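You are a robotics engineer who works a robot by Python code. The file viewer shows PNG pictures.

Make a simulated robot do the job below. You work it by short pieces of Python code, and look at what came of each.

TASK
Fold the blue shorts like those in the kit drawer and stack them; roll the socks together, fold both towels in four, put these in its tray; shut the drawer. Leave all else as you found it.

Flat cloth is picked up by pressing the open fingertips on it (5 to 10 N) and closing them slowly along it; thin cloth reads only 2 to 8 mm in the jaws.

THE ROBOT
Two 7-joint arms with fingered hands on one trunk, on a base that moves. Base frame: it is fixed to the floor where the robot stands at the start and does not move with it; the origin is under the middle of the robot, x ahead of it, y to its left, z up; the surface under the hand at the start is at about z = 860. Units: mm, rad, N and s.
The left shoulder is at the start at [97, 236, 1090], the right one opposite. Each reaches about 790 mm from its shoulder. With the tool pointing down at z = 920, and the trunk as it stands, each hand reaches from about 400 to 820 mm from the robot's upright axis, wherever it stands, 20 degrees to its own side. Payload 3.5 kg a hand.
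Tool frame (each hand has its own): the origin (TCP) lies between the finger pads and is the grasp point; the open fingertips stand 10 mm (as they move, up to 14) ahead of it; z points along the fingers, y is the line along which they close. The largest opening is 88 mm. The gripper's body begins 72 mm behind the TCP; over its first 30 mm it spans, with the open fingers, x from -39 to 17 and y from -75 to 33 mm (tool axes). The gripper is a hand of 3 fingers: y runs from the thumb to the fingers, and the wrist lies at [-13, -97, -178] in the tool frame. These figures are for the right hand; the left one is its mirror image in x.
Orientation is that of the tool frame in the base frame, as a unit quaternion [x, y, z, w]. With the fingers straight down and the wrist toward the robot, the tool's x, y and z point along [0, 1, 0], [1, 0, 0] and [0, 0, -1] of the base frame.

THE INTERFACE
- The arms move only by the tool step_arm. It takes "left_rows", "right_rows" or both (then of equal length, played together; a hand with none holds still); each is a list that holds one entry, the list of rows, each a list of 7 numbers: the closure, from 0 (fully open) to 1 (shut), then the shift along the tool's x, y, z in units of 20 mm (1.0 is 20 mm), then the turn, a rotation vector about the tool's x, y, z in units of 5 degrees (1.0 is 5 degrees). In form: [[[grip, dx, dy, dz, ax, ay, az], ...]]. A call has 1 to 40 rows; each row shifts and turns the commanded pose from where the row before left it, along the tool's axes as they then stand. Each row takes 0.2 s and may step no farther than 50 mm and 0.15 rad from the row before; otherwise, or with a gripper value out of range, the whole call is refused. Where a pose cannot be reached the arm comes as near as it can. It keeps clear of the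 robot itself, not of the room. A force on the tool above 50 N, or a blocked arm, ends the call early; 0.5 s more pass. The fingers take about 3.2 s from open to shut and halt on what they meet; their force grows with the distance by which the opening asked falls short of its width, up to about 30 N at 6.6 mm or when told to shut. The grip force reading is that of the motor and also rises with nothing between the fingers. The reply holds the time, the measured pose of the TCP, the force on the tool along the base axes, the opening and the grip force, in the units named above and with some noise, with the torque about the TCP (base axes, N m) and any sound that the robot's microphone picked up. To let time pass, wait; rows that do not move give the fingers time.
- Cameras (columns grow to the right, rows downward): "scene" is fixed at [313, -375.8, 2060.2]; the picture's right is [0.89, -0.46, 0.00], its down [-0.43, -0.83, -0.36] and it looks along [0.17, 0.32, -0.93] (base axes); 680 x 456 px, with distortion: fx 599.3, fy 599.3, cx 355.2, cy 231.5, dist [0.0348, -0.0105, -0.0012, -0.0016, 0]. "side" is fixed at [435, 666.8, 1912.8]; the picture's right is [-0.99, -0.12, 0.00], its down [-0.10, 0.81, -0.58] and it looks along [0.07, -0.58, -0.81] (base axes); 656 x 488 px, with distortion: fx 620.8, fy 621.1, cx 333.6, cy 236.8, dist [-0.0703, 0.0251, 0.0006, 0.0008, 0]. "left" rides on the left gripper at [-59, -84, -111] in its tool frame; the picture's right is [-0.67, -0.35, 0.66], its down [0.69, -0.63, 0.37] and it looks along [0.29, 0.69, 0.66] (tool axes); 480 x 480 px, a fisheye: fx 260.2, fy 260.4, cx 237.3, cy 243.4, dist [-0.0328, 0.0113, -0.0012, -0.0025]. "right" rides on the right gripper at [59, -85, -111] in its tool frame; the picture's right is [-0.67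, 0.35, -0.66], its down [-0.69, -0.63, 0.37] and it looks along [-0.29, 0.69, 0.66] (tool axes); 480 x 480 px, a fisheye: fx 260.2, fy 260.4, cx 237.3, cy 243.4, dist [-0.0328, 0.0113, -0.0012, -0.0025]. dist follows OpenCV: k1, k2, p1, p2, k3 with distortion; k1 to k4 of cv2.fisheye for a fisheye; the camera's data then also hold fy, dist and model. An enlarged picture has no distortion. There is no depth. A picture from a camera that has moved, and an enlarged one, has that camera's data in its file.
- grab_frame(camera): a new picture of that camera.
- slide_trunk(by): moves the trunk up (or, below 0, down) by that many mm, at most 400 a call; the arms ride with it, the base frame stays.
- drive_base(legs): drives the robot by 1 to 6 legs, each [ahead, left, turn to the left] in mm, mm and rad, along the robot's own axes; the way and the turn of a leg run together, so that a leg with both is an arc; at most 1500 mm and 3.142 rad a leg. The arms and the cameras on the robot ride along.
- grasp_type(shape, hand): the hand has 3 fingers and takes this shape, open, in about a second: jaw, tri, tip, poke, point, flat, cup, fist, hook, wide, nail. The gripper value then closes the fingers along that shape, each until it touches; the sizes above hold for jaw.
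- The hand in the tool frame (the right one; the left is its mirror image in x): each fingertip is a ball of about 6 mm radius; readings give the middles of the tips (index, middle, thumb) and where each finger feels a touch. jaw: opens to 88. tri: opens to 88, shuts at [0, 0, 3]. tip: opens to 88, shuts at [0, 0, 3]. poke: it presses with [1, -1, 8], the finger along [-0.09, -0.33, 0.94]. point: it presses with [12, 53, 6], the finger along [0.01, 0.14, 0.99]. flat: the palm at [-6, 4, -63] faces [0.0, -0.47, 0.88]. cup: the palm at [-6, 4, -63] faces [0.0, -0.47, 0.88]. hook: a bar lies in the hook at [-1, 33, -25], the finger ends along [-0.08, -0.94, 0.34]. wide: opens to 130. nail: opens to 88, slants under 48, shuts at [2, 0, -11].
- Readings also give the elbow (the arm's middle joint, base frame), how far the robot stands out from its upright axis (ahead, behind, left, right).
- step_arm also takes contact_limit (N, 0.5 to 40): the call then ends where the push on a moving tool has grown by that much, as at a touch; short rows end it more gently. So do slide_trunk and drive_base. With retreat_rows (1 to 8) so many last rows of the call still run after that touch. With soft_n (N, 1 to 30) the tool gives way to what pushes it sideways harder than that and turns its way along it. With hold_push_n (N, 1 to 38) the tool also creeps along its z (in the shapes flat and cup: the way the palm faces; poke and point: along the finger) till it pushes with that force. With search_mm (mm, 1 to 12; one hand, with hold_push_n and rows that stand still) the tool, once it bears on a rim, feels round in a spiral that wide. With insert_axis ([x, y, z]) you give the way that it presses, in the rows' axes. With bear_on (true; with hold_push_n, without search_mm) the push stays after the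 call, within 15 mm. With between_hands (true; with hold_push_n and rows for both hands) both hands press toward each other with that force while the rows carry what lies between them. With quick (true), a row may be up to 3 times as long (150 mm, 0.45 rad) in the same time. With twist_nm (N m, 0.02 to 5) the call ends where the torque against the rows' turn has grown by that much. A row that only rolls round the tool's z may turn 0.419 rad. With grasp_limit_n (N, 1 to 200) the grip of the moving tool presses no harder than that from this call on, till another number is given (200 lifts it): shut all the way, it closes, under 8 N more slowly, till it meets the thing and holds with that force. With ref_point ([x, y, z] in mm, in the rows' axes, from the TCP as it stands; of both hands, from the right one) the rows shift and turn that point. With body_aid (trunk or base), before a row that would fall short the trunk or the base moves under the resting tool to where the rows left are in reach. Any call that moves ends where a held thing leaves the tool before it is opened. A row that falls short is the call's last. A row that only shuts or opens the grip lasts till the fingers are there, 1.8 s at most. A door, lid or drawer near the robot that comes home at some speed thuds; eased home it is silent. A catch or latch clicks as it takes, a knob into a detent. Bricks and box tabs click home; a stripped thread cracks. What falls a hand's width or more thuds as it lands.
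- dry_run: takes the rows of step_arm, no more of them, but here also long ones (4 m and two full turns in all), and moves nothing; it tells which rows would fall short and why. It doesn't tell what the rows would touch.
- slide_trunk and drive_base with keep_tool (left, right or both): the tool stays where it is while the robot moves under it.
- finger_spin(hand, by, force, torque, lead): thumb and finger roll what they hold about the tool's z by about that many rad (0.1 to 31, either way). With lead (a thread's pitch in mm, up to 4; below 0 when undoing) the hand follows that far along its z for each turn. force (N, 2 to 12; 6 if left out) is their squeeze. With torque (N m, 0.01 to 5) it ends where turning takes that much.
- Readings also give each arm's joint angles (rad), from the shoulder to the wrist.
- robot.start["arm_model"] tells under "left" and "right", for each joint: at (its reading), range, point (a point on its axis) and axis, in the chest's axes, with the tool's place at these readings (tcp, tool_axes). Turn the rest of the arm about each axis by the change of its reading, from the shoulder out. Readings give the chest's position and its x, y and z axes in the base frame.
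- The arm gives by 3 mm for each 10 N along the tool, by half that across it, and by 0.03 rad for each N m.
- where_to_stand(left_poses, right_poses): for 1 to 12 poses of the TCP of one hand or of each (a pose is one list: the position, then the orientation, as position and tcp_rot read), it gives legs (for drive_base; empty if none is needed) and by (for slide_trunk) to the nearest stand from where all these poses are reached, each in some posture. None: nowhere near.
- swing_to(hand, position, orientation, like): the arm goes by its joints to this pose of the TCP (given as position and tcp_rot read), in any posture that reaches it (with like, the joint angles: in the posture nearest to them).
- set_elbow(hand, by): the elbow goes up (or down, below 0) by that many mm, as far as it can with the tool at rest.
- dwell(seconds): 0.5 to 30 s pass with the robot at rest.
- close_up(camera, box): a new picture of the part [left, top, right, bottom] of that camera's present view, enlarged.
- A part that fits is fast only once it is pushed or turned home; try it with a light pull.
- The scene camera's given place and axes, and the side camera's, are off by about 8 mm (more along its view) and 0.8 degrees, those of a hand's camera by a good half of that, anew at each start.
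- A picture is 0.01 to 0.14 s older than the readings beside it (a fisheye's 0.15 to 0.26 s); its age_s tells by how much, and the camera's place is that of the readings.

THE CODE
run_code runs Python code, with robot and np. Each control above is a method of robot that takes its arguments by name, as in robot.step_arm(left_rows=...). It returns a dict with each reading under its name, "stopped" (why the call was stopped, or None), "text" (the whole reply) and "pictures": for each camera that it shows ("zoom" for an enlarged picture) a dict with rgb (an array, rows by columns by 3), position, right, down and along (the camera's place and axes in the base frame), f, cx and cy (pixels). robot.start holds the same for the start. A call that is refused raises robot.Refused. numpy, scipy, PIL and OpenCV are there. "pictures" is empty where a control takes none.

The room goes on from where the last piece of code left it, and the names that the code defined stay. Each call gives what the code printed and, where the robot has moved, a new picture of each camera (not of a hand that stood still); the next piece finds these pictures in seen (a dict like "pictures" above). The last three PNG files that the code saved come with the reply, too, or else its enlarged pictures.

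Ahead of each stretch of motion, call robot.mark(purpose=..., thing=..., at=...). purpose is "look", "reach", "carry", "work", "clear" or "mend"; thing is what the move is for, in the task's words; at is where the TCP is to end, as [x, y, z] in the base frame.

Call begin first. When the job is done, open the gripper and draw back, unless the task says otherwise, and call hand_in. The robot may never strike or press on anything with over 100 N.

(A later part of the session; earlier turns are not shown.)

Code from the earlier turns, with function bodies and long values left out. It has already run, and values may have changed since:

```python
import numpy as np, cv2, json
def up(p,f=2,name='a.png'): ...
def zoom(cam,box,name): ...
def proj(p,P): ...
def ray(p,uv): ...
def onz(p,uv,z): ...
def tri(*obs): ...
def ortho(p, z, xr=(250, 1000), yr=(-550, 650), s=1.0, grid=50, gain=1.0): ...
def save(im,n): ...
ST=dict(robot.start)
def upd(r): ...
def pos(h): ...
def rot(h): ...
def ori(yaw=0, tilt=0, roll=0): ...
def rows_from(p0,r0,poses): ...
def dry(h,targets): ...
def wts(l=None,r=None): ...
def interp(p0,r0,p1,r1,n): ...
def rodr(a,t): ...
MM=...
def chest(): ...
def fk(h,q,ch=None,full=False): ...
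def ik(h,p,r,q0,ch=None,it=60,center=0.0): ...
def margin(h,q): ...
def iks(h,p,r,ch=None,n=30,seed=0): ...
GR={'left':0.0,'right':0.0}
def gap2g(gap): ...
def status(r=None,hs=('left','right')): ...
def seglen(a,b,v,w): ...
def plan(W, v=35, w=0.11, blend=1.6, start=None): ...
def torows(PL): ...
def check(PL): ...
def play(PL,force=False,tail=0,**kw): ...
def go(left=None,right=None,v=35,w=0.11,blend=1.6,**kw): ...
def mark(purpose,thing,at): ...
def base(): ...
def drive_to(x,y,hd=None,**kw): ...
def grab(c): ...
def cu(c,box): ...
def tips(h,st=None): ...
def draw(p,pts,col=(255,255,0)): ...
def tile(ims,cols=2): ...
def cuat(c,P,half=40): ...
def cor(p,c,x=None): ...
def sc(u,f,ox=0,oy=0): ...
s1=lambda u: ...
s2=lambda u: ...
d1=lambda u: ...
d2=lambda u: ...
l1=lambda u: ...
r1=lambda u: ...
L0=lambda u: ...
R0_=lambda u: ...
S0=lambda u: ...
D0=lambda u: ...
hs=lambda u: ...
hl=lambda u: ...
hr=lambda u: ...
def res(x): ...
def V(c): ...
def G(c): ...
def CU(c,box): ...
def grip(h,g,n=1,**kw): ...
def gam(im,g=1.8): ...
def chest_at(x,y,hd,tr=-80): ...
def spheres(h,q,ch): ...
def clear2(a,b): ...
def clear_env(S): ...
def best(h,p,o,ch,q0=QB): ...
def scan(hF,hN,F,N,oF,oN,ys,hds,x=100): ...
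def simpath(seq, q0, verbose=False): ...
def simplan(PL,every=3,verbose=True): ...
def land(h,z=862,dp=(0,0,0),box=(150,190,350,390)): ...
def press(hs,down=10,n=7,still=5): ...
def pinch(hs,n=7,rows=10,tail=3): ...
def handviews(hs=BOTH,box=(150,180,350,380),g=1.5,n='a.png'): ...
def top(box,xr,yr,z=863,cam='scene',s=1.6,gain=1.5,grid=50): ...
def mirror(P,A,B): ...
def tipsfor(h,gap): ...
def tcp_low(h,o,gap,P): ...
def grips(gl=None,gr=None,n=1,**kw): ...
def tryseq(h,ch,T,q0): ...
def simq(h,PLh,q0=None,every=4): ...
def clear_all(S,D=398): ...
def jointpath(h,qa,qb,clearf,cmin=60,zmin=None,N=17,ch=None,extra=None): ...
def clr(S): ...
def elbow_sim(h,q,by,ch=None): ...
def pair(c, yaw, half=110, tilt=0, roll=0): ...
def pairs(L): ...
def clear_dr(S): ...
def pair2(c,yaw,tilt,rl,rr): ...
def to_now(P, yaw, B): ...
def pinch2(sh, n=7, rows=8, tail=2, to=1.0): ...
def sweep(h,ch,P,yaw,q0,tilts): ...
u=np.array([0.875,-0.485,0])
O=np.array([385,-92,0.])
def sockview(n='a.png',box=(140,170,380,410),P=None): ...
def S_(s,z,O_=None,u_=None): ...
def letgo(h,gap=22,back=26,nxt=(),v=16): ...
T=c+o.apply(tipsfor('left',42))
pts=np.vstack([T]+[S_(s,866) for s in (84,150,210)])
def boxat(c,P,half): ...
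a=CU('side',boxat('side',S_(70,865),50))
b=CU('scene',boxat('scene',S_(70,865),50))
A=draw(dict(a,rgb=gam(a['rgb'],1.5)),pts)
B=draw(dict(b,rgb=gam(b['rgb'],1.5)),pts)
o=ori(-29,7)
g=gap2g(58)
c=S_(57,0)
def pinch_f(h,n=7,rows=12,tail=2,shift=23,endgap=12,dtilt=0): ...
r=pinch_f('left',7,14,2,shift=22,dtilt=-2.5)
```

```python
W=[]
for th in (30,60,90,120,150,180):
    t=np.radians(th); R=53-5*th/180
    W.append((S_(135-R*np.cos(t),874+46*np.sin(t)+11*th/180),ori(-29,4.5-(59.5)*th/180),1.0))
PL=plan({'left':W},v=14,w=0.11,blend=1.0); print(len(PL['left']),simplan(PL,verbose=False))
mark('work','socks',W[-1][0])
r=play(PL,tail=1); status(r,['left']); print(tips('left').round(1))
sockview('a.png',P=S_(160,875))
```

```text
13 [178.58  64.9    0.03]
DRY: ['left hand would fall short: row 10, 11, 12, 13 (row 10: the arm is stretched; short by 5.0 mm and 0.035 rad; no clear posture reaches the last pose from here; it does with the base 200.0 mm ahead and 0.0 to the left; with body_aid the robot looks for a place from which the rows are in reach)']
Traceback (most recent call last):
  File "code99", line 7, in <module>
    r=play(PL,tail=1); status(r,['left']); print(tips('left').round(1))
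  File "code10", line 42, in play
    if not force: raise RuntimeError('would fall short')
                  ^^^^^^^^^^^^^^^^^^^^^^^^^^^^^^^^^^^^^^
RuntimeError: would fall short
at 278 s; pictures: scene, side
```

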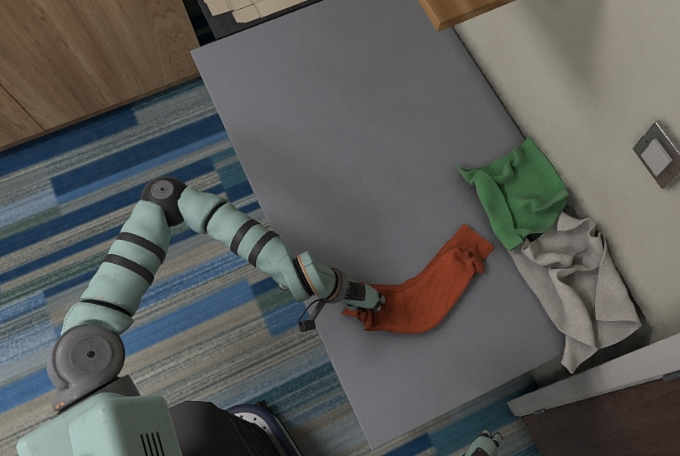

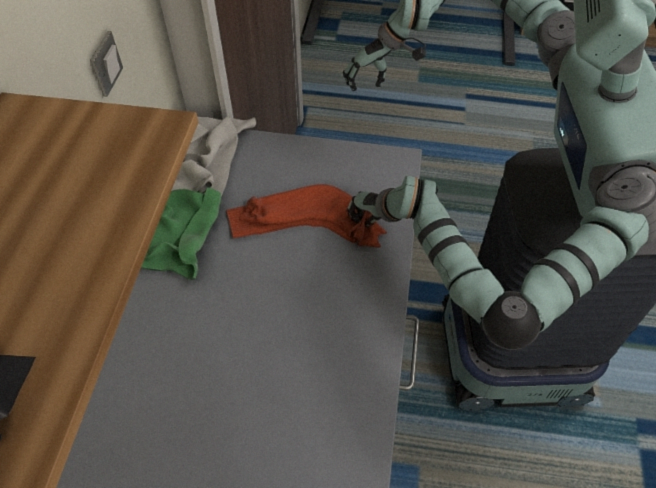

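```python
H_=S_(210,0); v_=np.array([np.cos(np.radians(25)),np.sin(np.radians(25)),0])
def flipseq(P0,y0,P1,y1,t0=8,t1=-55,h=45):
    out=[]
    for k in np.linspace(0,1,9):
        t=np.pi*k; f=(1-np.cos(t))/2
        out.append((P0+(P1-P0)*f+[0,0,h*np.sin(t)],ori(y0+(y1-y0)*k,t0+(t1-t0)*k)))
    p,o=out[-1]; out.append((p-o.apply([0,0,1])*28,o)); return out
seqs={'f1':flipseq(S_(82,874),-29,S_(183,885),-29,4),
 'f2':flipseq(S_(150,878),-29,H_+v_*60+[0,0,892],25),
 'f3':flipseq(H_+v_*15+[0,0,880],25,H_+v_*135+[0,0,897],25),
 'f4':flipseq(H_+v_*90+[0,0,882],25,H_+v_*210+[0,0,900],25)}
q0=np.array(ST['left_joint angles'])
for (bx,by,hd,tr) in [(30,-289,8,0),(60,-289,8,0),(60,-289,8,-80),(90,-289,8,-80),(60,-380,8,0),(90,-380,8,0),(90,-380,8,-80),(110,-380,0,-80),(110,-330,8,-80),(110,-300,8,0)]:
    ch=chest_at(bx,by,hd,tr); print((bx,by,hd,tr))
    q=q0.copy()
    for nm,sq in seqs.items():
        res=[]
        for p,o in sq:
            q,e=ik('left',p,o,q,ch,60,0.0); res.append((e,margin('left',q),q[3]))
        res=np.array(res); print('   ',nm,'err',res[:,0].round().astype(int).tolist(),'m',res[:,1].min().round(2),'q4',res[:,2].min().round(2),res[:,2].max().round(2))
        for p,o in sq[::-1]: q,e=ik('left',p,o,q,ch,60,0.0)
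print(MM['left']['rng'])
```

```text
(30, -289, 8, 0)
    f1 err [0, 0, 0, 0, 0, 0, 0, 0, 0, 0] m 0.17 q4 0.46 2.35
    f2 err [0, 0, 0, 0, 0, 0, 0, 0, 24, 44] m 0.2 q4 0.27 2.14
    f3 err [0, 0, 0, 0, 0, 0, 40, 92, 135, 165] m 0.02 q4 0.05 1.74
    f4 err [102, 85, 60, 29, 11, 70, 127, 179, 224, 255] m 0.02 q4 0.05 0.05
(60, -289, 8, 0)
    f1 err [0, 0, 0, 0, 0, 0, 0, 0, 0, 0] m 0.06 q4 0.87 2.46
    f2 err [0, 0, 0, 0, 0, 0, 0, 0, 0, 13] m 0.02 q4 0.05 2.26
    f3 err [171, 152, 130, 101, 69, 35, 3, 34, 65, 86] m 0.02 q4 0.05 0.05
    f4 err [126, 109, 84, 53, 18, 31, 88, 141, 185, 216] m 0.02 q4 0.05 0.05
(60, -289, 8, -80)
    f1 err [17, 0, 0, 0, 0, 0, 0, 0, 0, 4] m 0.02 q4 1.13 2.49
    f2 err [0, 0, 0, 0, 0, 0, 0, 0, 0, 0] m 0.02 q4 0.74 2.38
    f3 err [0, 0, 0, 0, 0, 0, 0, 0, 53, 78] m 0.02 q4 0.3 2.02
    f4 err [0, 0, 0, 0, 0, 0, 58, 111, 154, 188] m 0.02 q4 0.42 1.8
(90, -289, 8, -80)
    f1 err [42, 15, 0, 0, 0, 0, 0, 0, 0, 3] m 0.02 q4 1.33 2.49
    f2 err [0, 0, 0, 0, 0, 0, 0, 0, 0, 0] m 0.02 q4 1.03 2.49
    f3 err [0, 0, 0, 0, 0, 0, 0, 0, 0, 36] m 0.03 q4 0.06 2.13
    f4 err [175, 155, 128, 96, 61, 27, 10, 64, 109, 95] m 0.02 q4 0.05 0.17
(60, -380, 8, 0)
    f1 err [0, 0, 0, 0, 0, 0, 0, 0, 0, 0] m 0.09 q4 1.07 2.43
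    f2 err [0, 0, 0, 0, 0, 0, 0, 0, 0, 10] m 0.02 q4 0.05 2.26
    f3 err [198, 177, 150, 116, 79, 41, 6, 33, 65, 88] m 0.02 q4 0.05 0.05
    f4 err [146, 125, 96, 61, 23, 27, 90, 146, 196, 230] m 0.02 q4 0.05 0.05
(90, -380, 8, 0)
    f1 err [0, 0, 0, 0, 0, 0, 0, 0, 0, 0] m 0.02 q4 1.28 2.49
    f2 err [0, 0, 0, 0, 0, 0, 0, 0, 0, 0] m 0.17 q4 0.75 2.34
    f3 err [0, 0, 0, 0, 0, 0, 0, 0, 52, 87] m 0.02 q4 0.37 2.11
    f4 err [0, 0, 0, 0, 0, 0, 49, 107, 156, 190] m 0.02 q4 0.05 1.87
(90, -380, 8, -80)
    f1 err [33, 0, 0, 0, 0, 15, 77, 126, 164, 194] m 0.02 q4 1.46 2.49
    f2 err [0, 0, 0, 0, 25, 81, 127, 160, 178, 198] m 0.02 q4 1.1 2.39
    f3 err [65, 55, 58, 76, 109, 149, 190, 223, 249, 266] m 0.02 q4 0.87 2.16
    f4 err [74, 76, 94, 129, 173, 217, 255, 283, 303, 318] m 0.02 q4 0.74 1.91
(110, -380, 0, -80)
    f1 err [50, 28, 0, 0, 0, 0, 0, 0, 46, 77] m 0.02 q4 1.59 2.49
    f2 err [27, 0, 0, 0, 0, 0, 0, 15, 15, 26] m 0.02 q4 1.34 2.49
    f3 err [0, 0, 0, 0, 0, 0, 33, 64, 56, 71] m 0.02 q4 1.17 2.36
    f4 err [0, 0, 0, 0, 22, 77, 125, 161, 132, 147] m 0.02 q4 0.82 2.13
(110, -330, 8, -80)
    f1 err [57, 32, 1, 0, 0, 0, 0, 0, 0, 0] m 0.02 q4 1.51 2.49
    f2 err [19, 0, 0, 0, 0, 0, 0, 0, 0, 0] m 0.02 q4 1.21 2.49
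    f3 err [0, 0, 0, 0, 0, 0, 0, 0, 0, 0] m 0.03 q4 0.51 2.29
    f4 err [0, 0, 0, 0, 0, 0, 0, 38, 82, 135] m 0.02 q4 0.05 2.09
(110, -300, 8, 0)
    f1 err [26, 10, 0, 0, 0, 0, 0, 0, 0, 0] m 0.02 q4 1.27 2.49
    f2 err [0, 11, 37, 60, 73, 71, 50, 28, 10, 0] m 0.02 q4 0.94 2.41
    f3 err [0, 0, 9, 25, 26, 9, 0, 0, 11, 54] m 0.02 q4 0.06 2.05
    f4 err [168, 151, 127, 95, 60, 24, 18, 73, 119, 151] m 0.02 q4 0.05 0.05
[[-1.15192  2.96706]
 [-0.40143  2.56563]
 [-2.56563  2.56563]
 [ 0.03491  2.51327]
 [-2.86234  2.86234]
 [-2.86234  2.86234]
 [-3.00197  3.00197]]
at 278 s; pictures: none, as the robot has not moved
```

```python
mark('work','socks',W[-1][0])
r=play(plan({'left':W[:3]},v=14,w=0.11,blend=1.0)); 
r=drive_to(70,-275,0.138,keep_tool='left'); status(r)
sockview('a.png',P=S_(135,890))
```

```text
stopped: None | t 283.5 {}
left p [503.0, -158.5, 922.6] F [1.1, 1.7, 0.9] gap 1.4 gf 29.6 q [1.78, 0.9, -1.34, 1.96, 2.04, -1.61, 1.3] el [391.0, 126.0, 1147.0]
right p [623.8, -441.5, 968.7] F [-0.8, -1.0, 0.0] gap 43.5 gf 0.0 q [1.41, 1.46, -0.98, 2.14, 1.63, -1.45, 1.4] el [389.0, -729.0, 1133.0]
base [70.9, -278.3, 0.134] trunk [-170.0, 285.0]
at 284 s; pictures: scene, right, left, side, a.png
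```

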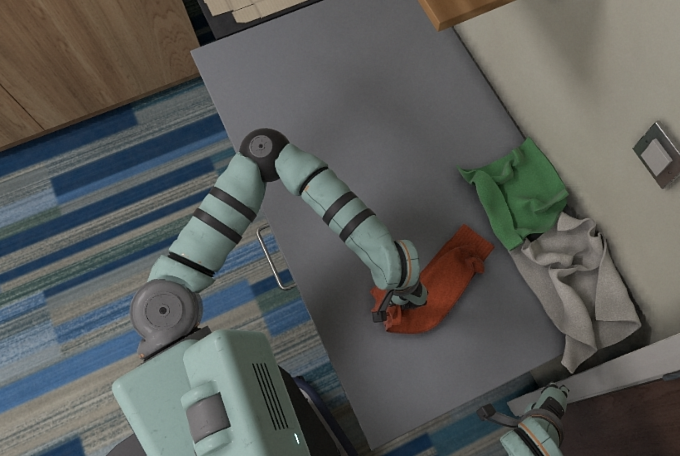

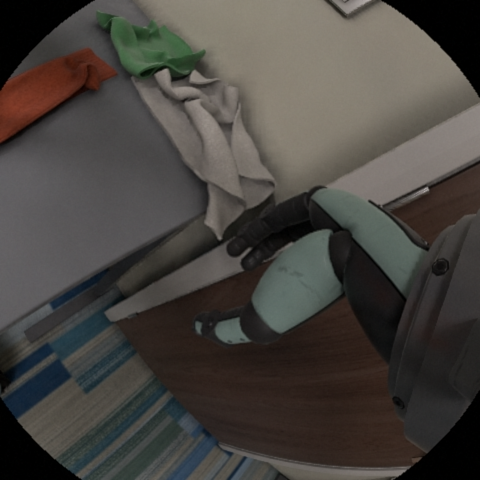

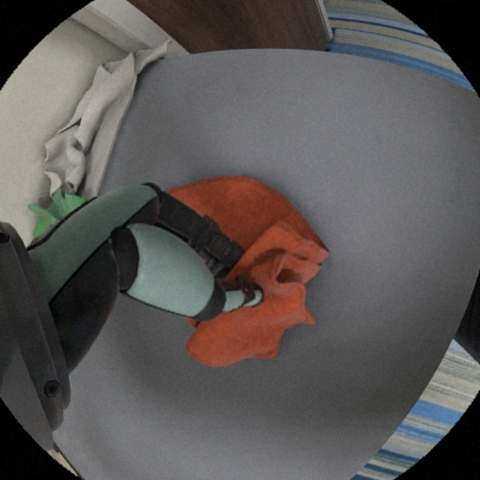

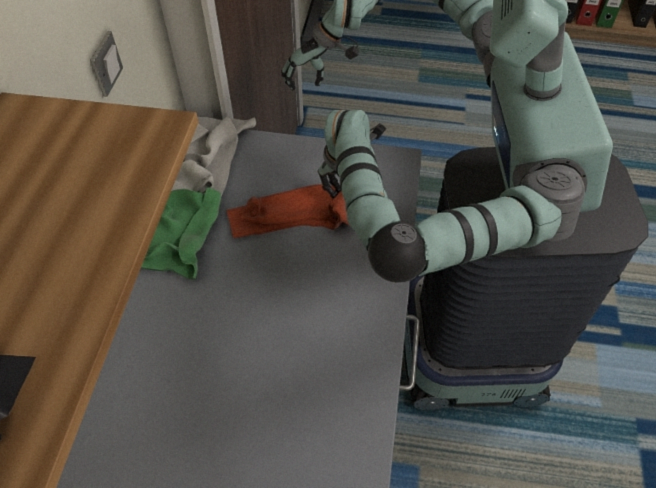

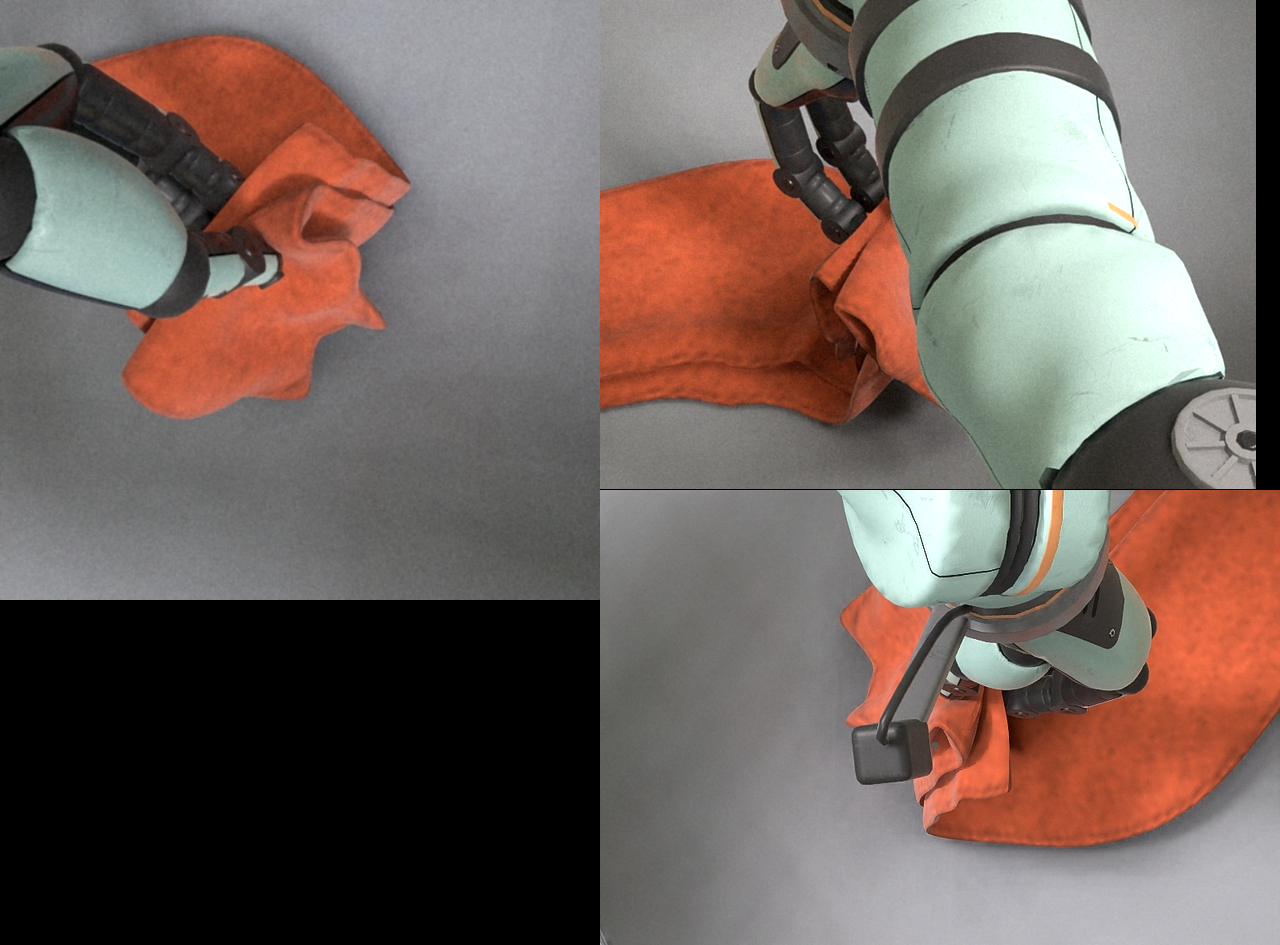

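```python
PL=plan({'left':W[3:]},v=14,w=0.11,blend=1.0); print(len(PL['left']),simplan(PL,verbose=False))
r=play(PL,tail=1); status(r,['left']); print(tips('left').round(1))
sockview('a.png',P=S_(160,875))
```

```text
7 [119.2   51.34   0.3 ]
stopped: None | t 286.0 {"left joints allow a turn about the tool's z of": [0.873, -1.047]}
left p [545.4, -180.7, 885.1] F [-1.4, 1.9, 2.9] gap 1.0 gf 30.3 q [1.85, 0.44, -1.55, 1.17, 2.57, -2.02, 1.1] el [437.0, -2.0, 1122.0]
base [70.7, -278.3, 0.132] trunk [-170.0, 285.0]
[[ 543.6 -186.   878.1]
 [ 551.5 -174.9  878.5]
 [ 540.5 -177.5  889.4]]
at 286 s; pictures: scene, left, side, a.png
```

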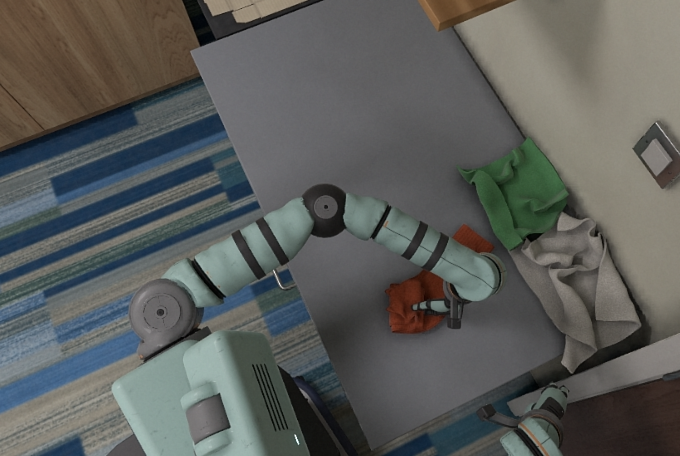

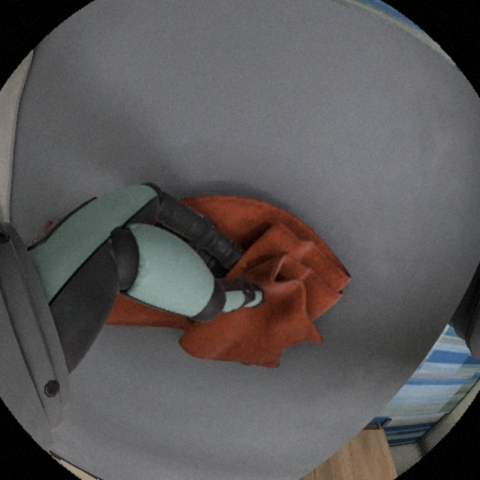

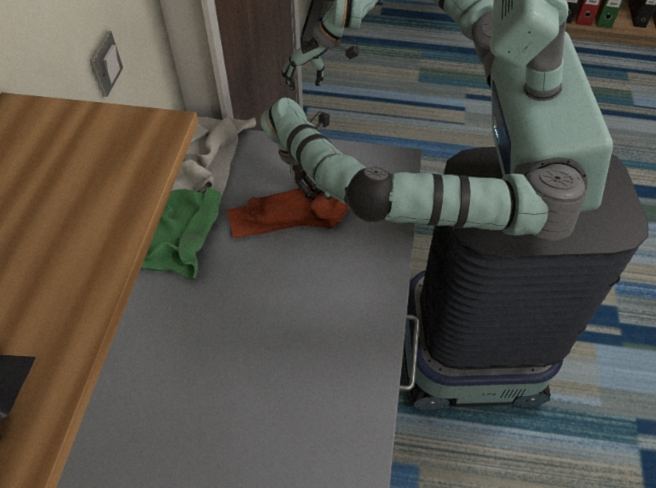

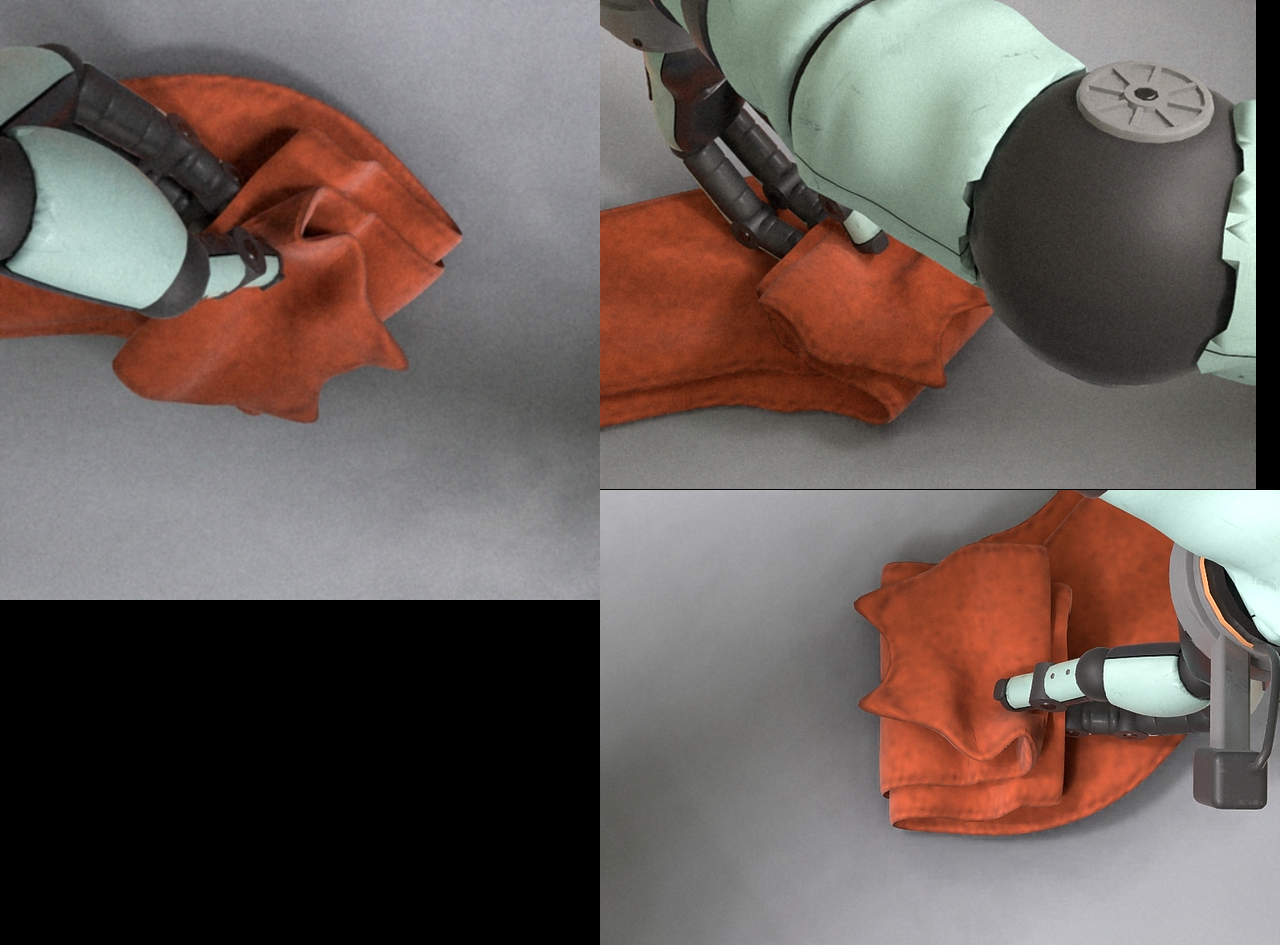

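```python
def release_roll(h,nxt,gap=22,out=24,rise=7,v=16):
    o=rot(h); p=pos(h); yv=o.apply([0,1,0]); zv=o.apply([0,0,1]); g=gap2g(gap); d=-zv.copy(); d[2]=0; d/=np.linalg.norm(d)
    sh=(gap-ST[h+'_finger_gap'])/2-1
    PL=[(p-yv*sh*t,o,g) for t in (0.25,0.5,0.75,1,1)]
    p1=PL[-1][0]
    P2=plan({h:[(p1+d*out+[0,0,rise],o,g)]+list(nxt)},v=v,w=0.13,blend=1.2,start={h:(p1,o,g)})
    return {h:PL+P2[h]}
g=gap2g(50)
PL=release_roll('left',[(S_(205,925),ori(-29,-38),gap2g(30)),(S_(140,925),ori(-29,8),g)])
print(len(PL['left']),simplan(PL,verbose=False))
mark('clear','socks',S_(140,925))
r=play(PL,tail=1); status(r,['left'])
sockview('a.png',P=S_(160,875))
```

```text
17 [110.81  53.15   0.15]
stopped: None | t 289.8 {"left joints allow a turn about the tool's z of": [2.443, -1.047]}
left p [506.3, -159.6, 925.2] F [2.4, -0.8, 1.8] gap 49.0 gf 0.0 q [1.54, 1.12, -1.23, 2.38, 1.22, -1.29, 1.51] el [342.0, 191.0, 1108.0]
base [70.7, -278.3, 0.134] trunk [-170.0, 285.0]
at 290 s; pictures: scene, left, side, a.png
```

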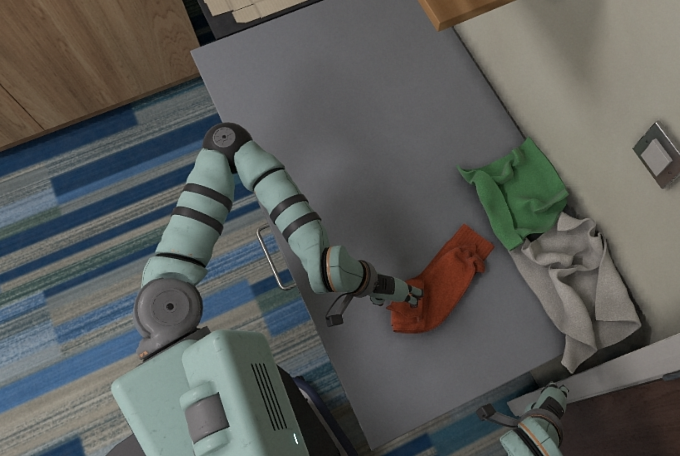

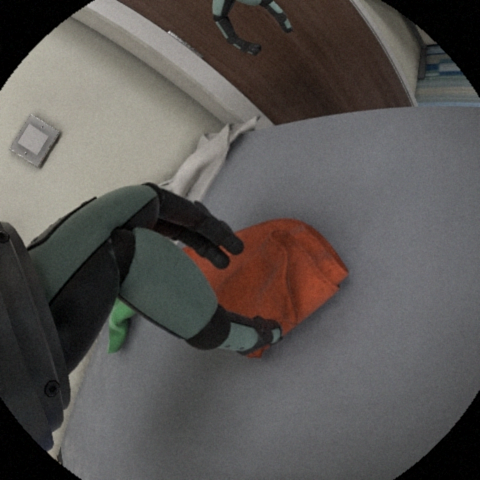

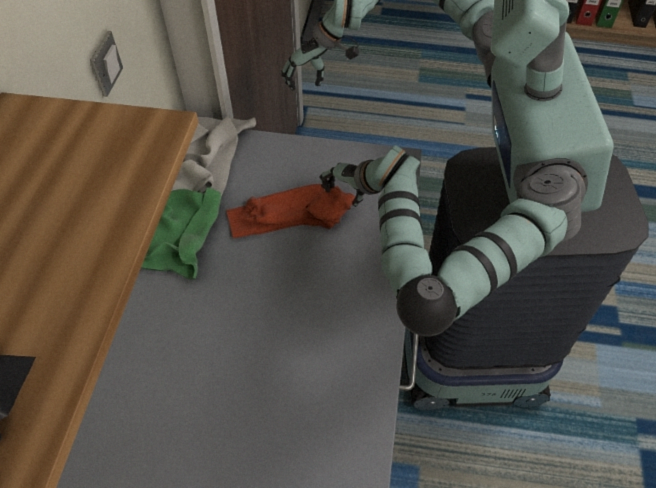

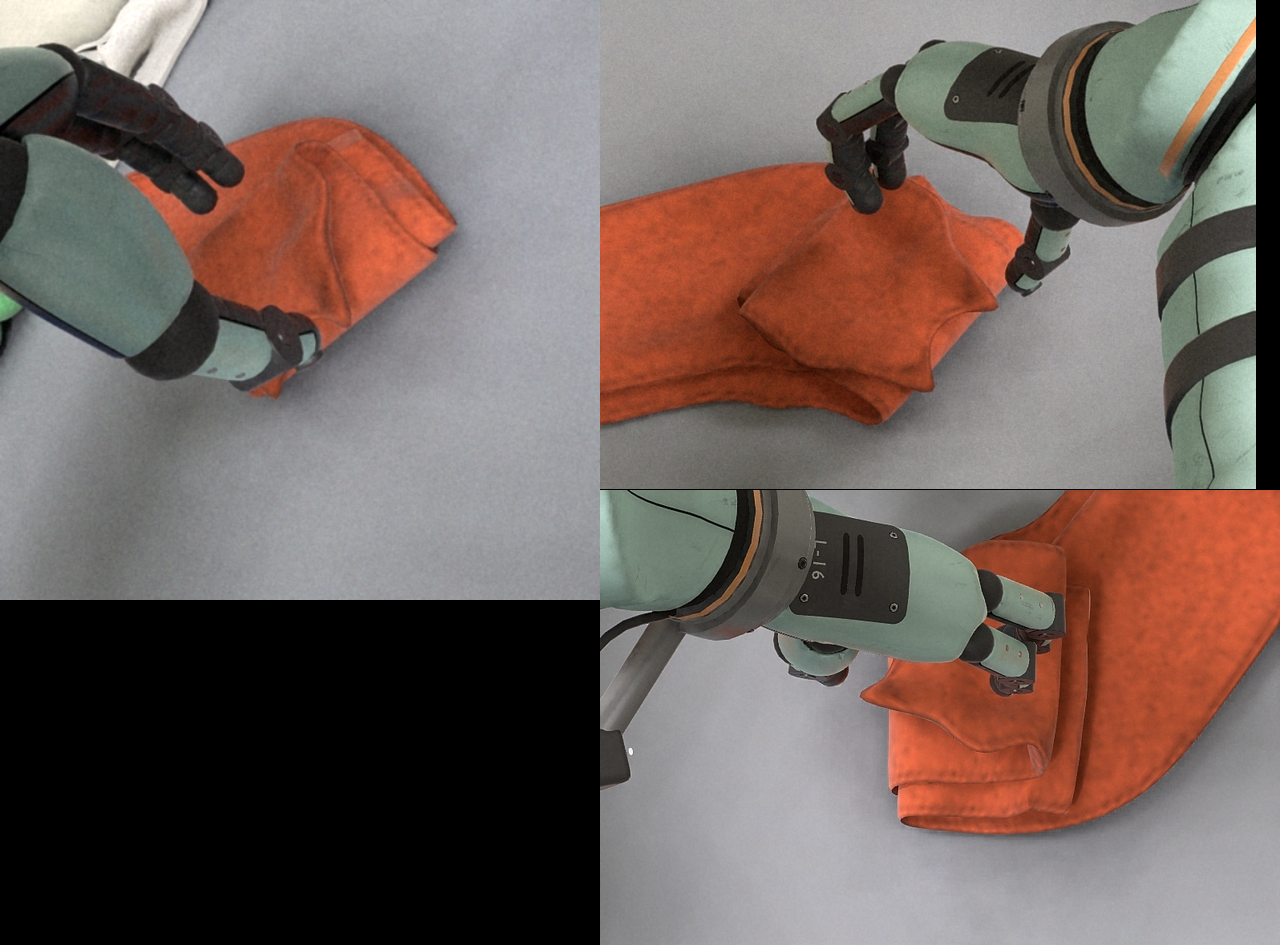

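```python
a=ortho(CU('scene',[350,215,510,345]),872,(450,780),(-270,-50),2.6,25,1.5)
b=ortho(CU('side',[215,150,375,270]),872,(450,780),(-270,-50),2.6,25,1.6)
save(np.hstack([a,b]),'a.png')
```

```text
at 290 s; pictures: a.png
```

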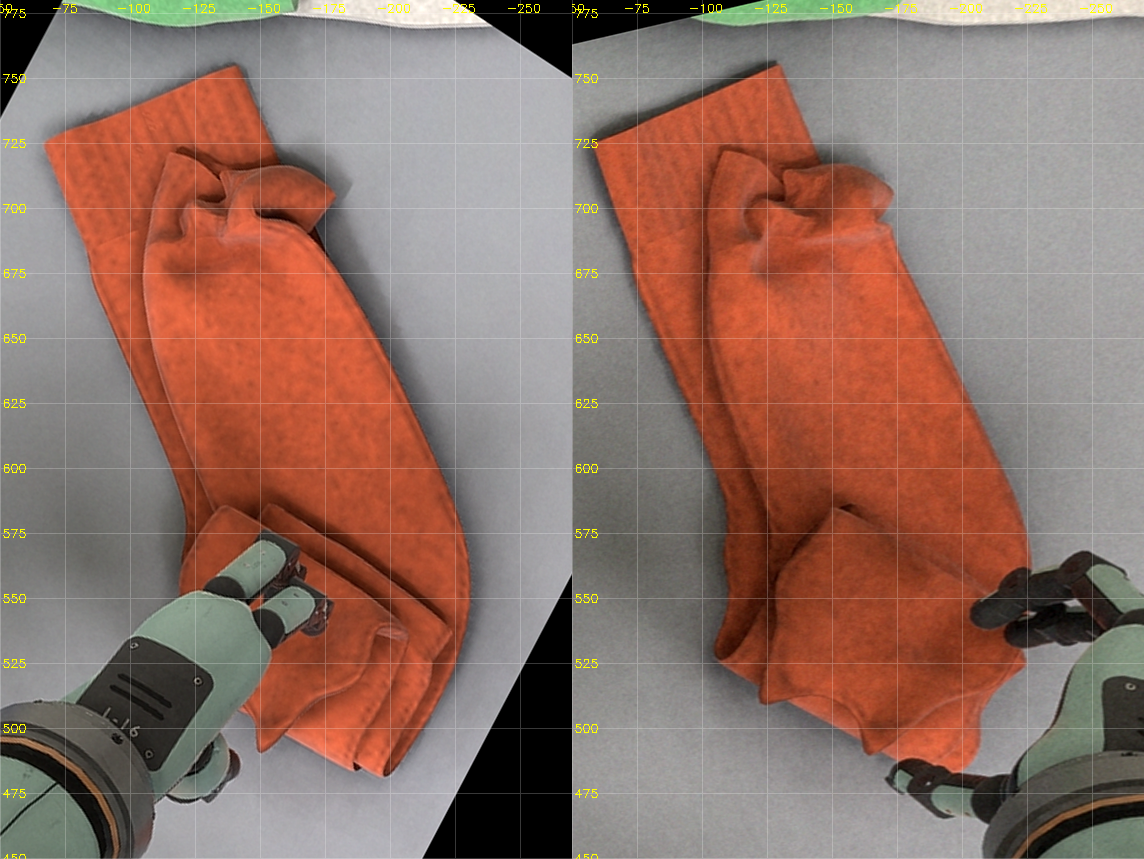

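```python
o=ori(-28,13); g=gap2g(38); c=S_(138,0)+[1,2,0]
PL=plan({'left':[(c+[0,0,900],o,g),(c+[0,0,881],o,g)]},v=12,w=0.11,blend=1.0); print(simplan(PL,verbose=False))
mark('reach','socks',c+[0,0,874])
r=play(PL,tail=0)
r=press(['left'],down=6,n=6,still=5); status(r,['left']); print(tips('left').round(1),ST['left_torque'])
sockview('a.png')
```

```text
[225.75  63.57   0.12]
stopped: None | t 293.3 {'left_mean force': [-0.14, 1.49, 4.64], 'left_touch': [None, None, [-3.0, -28.3, 10.1]], 'right_mean force': [-1.2, -0.25, 0.2], "left joints allow a turn about the tool's z of": [0.698, -0.873]}
left p [508.2, -157.0, 876.1] F [-0.1, 1.5, 4.9] gap 38.8 gf 0.2 q [1.34, 1.08, -1.26, 2.39, 0.9, -1.26, 1.56] el [333.0, 197.0, 1058.0]
base [70.7, -278.3, 0.134] trunk [-170.0, 285.0]
[[ 528.3 -172.7  878.6]
 [ 533.9 -161.   879. ]
 [ 487.1 -145.7  868.9]] [-0.08, 0.12, -0.16]
at 293 s; pictures: scene, left, side, a.png
```

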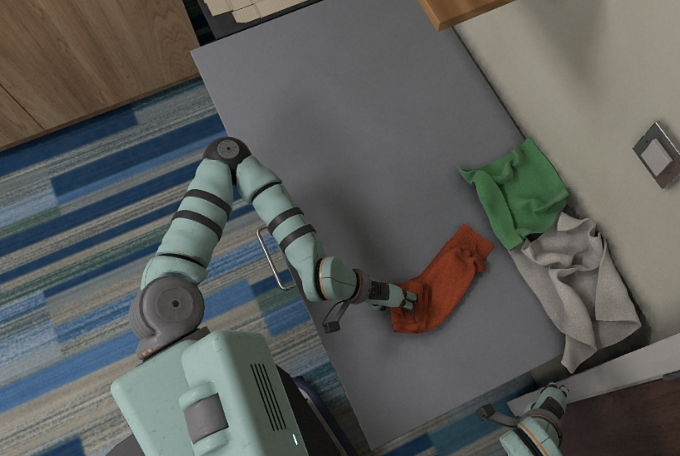

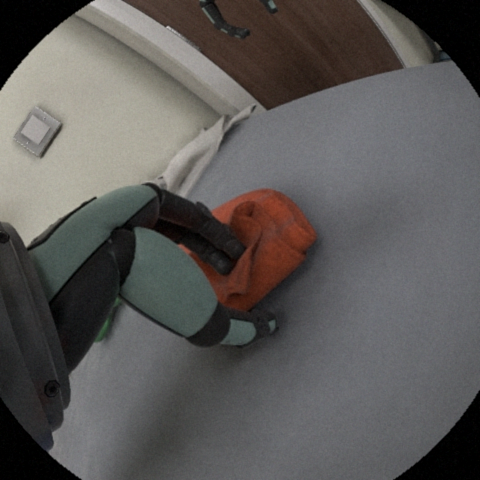

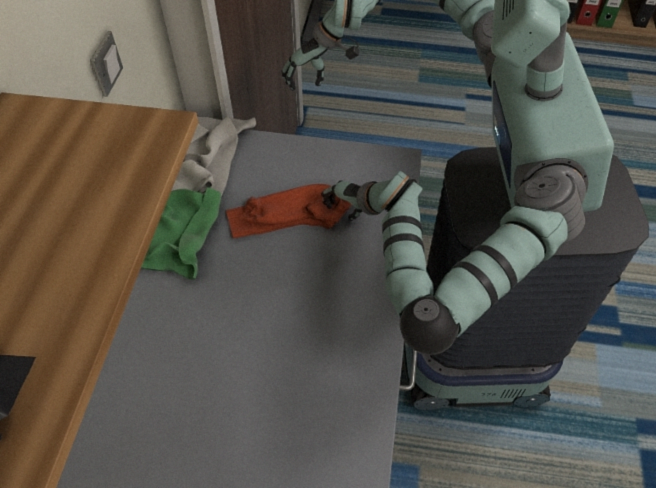

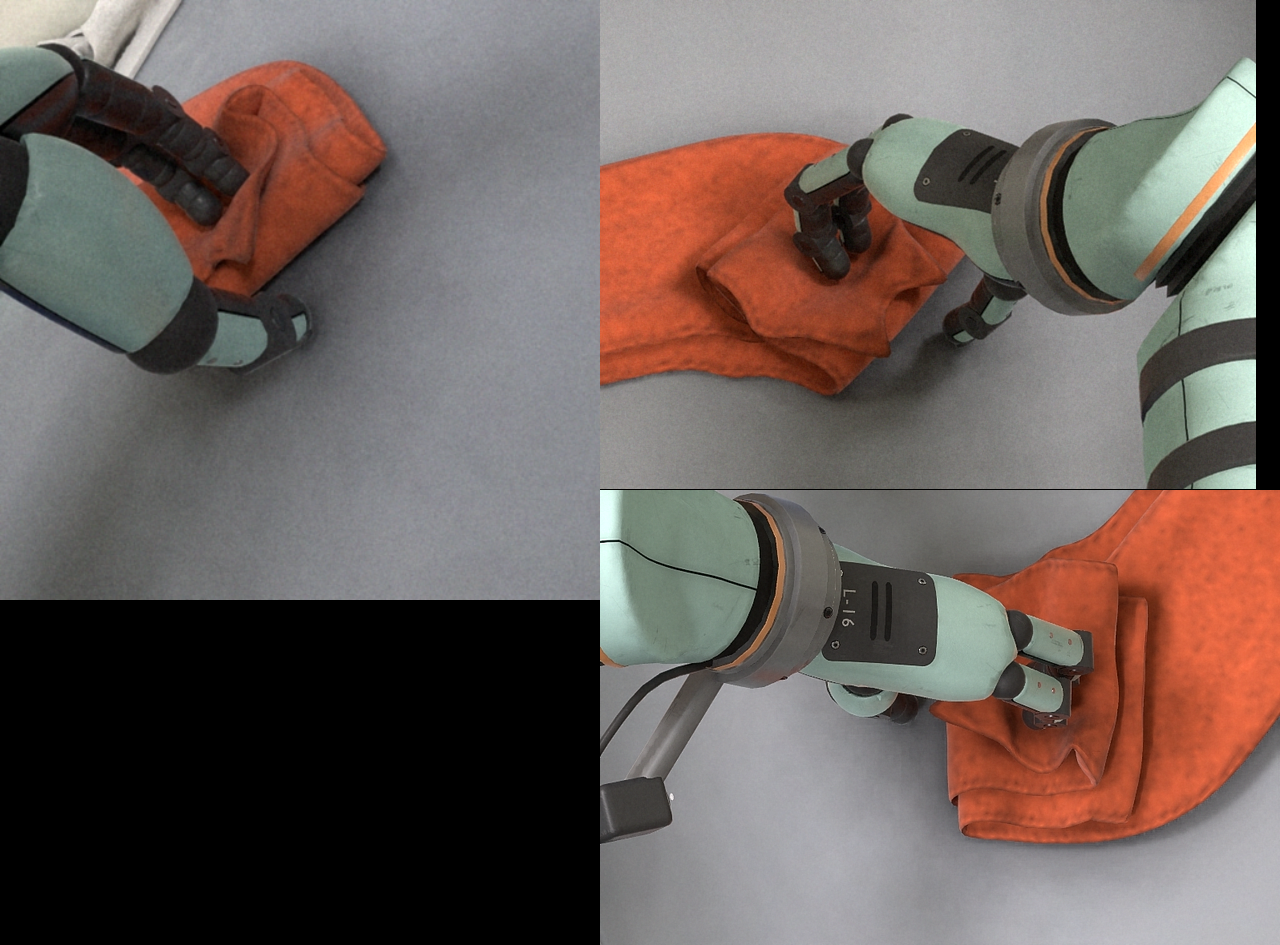

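```python
mark('work','socks',S_(153,875))
r=pinch_f('left',5,10,2,shift=14,endgap=8); status(r,['left']); print(tips('left').round(1))
sockview('a.png')
```

```text
stopped: None | t 296.2 {'left_mean force': [-0.86, 1.16, 5.12], 'right_mean force': [-1.26, -0.19, 0.22], "left joints allow a turn about the tool's z of": [0.698, -0.873]}
left p [520.1, -163.8, 877.9] F [-0.9, 1.1, 5.7] gap 4.8 gf 30.0 q [1.36, 1.05, -1.25, 2.34, 0.91, -1.25, 1.54] el [340.0, 190.0, 1058.0]
base [70.7, -278.3, 0.134] trunk [-170.0, 285.0]
[[ 524.8 -171.7  876.7]
 [ 530.3 -158.2  877.2]
 [ 516.6 -163.4  876.5]]
at 296 s; pictures: scene, left, side, a.png
```

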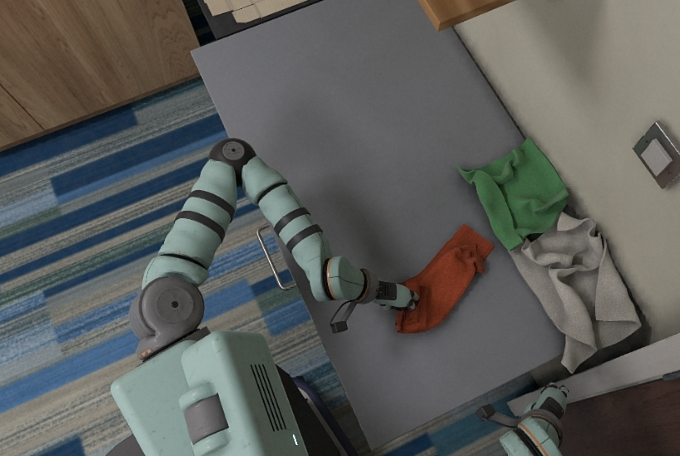

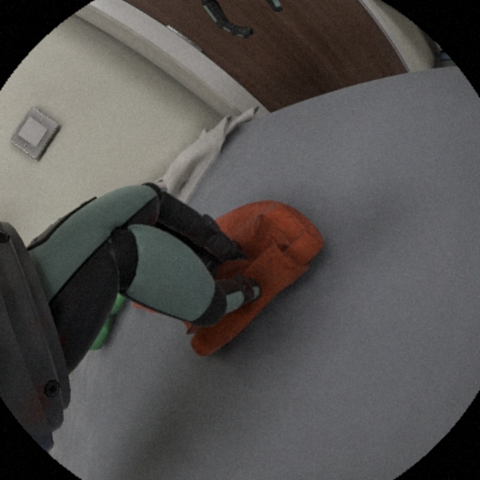

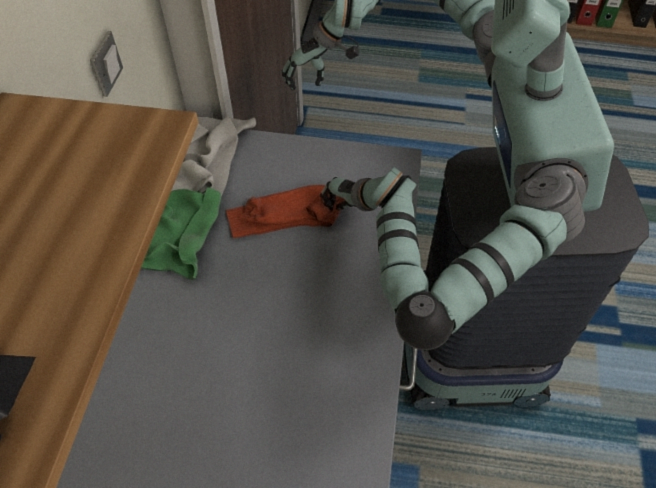

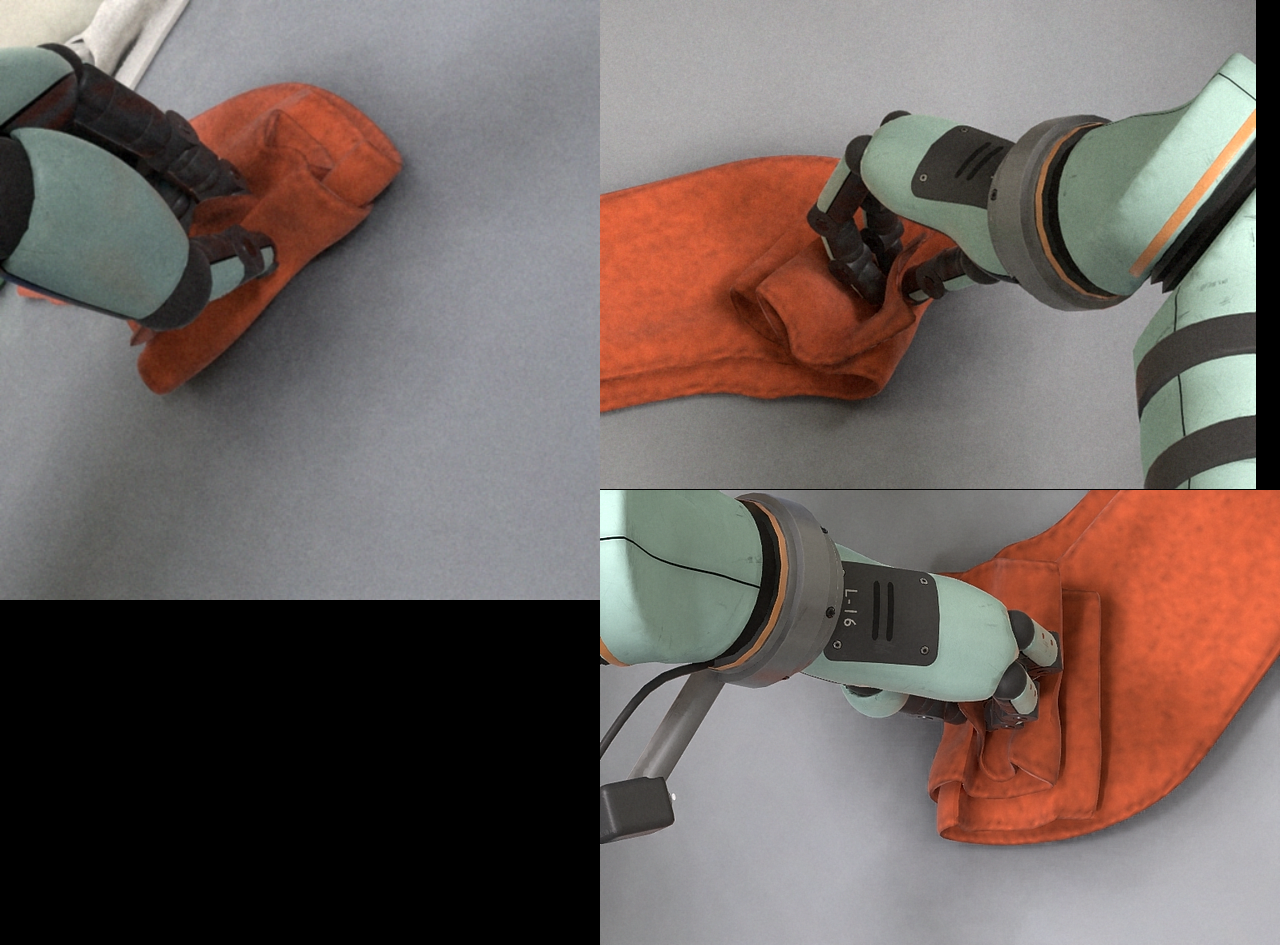

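```python
def flipW(P0,y0,P1,y1,t0,t1=-55,hh=42,n=6):
    W=[]
    for k in np.linspace(0,1,n+1)[1:]:
        t=np.pi*k; f=(1-np.cos(t))/2; P=P0+(P1-P0)*f; P[2]=P0[2]+(P1[2]-P0[2])*k+hh*np.sin(t)
        W.append((P,ori(y0+(y1-y0)*k,t0+(t1-t0)*k),1.0))
    return W
W=flipW(pos('left'),-28,np.array([615,-157,889.]),23,13,-55,40)
PL=plan({'left':W},v=14,w=0.12,blend=1.0); print(len(PL['left']),simplan(PL,verbose=False))
mark('work','socks',W[-1][0])
r=play(PL,tail=1); status(r,['left']); print(tips('left').round(1))
sockview('a.png',P=np.array([595,-165,875.]))
```

```text
14 [141.44  55.23   0.2 ]
stopped: None | t 299.6 {"left joints allow a turn about the tool's z of": [1.396, -0.524]}
left p [616.0, -156.7, 886.6] F [-0.7, -0.1, 1.6] gap 0.0 gf 30.2 q [1.75, 0.5, -1.43, 0.86, 2.61, -2.0, 1.64] el [435.0, 22.0, 1099.0]
base [70.7, -278.3, 0.134] trunk [-170.0, 284.0]
[[ 618.7 -161.9  878.7]
 [ 612.2 -147.4  882.9]
 [ 613.  -159.7  888.6]]
at 300 s; pictures: scene, left, side, a.png
```

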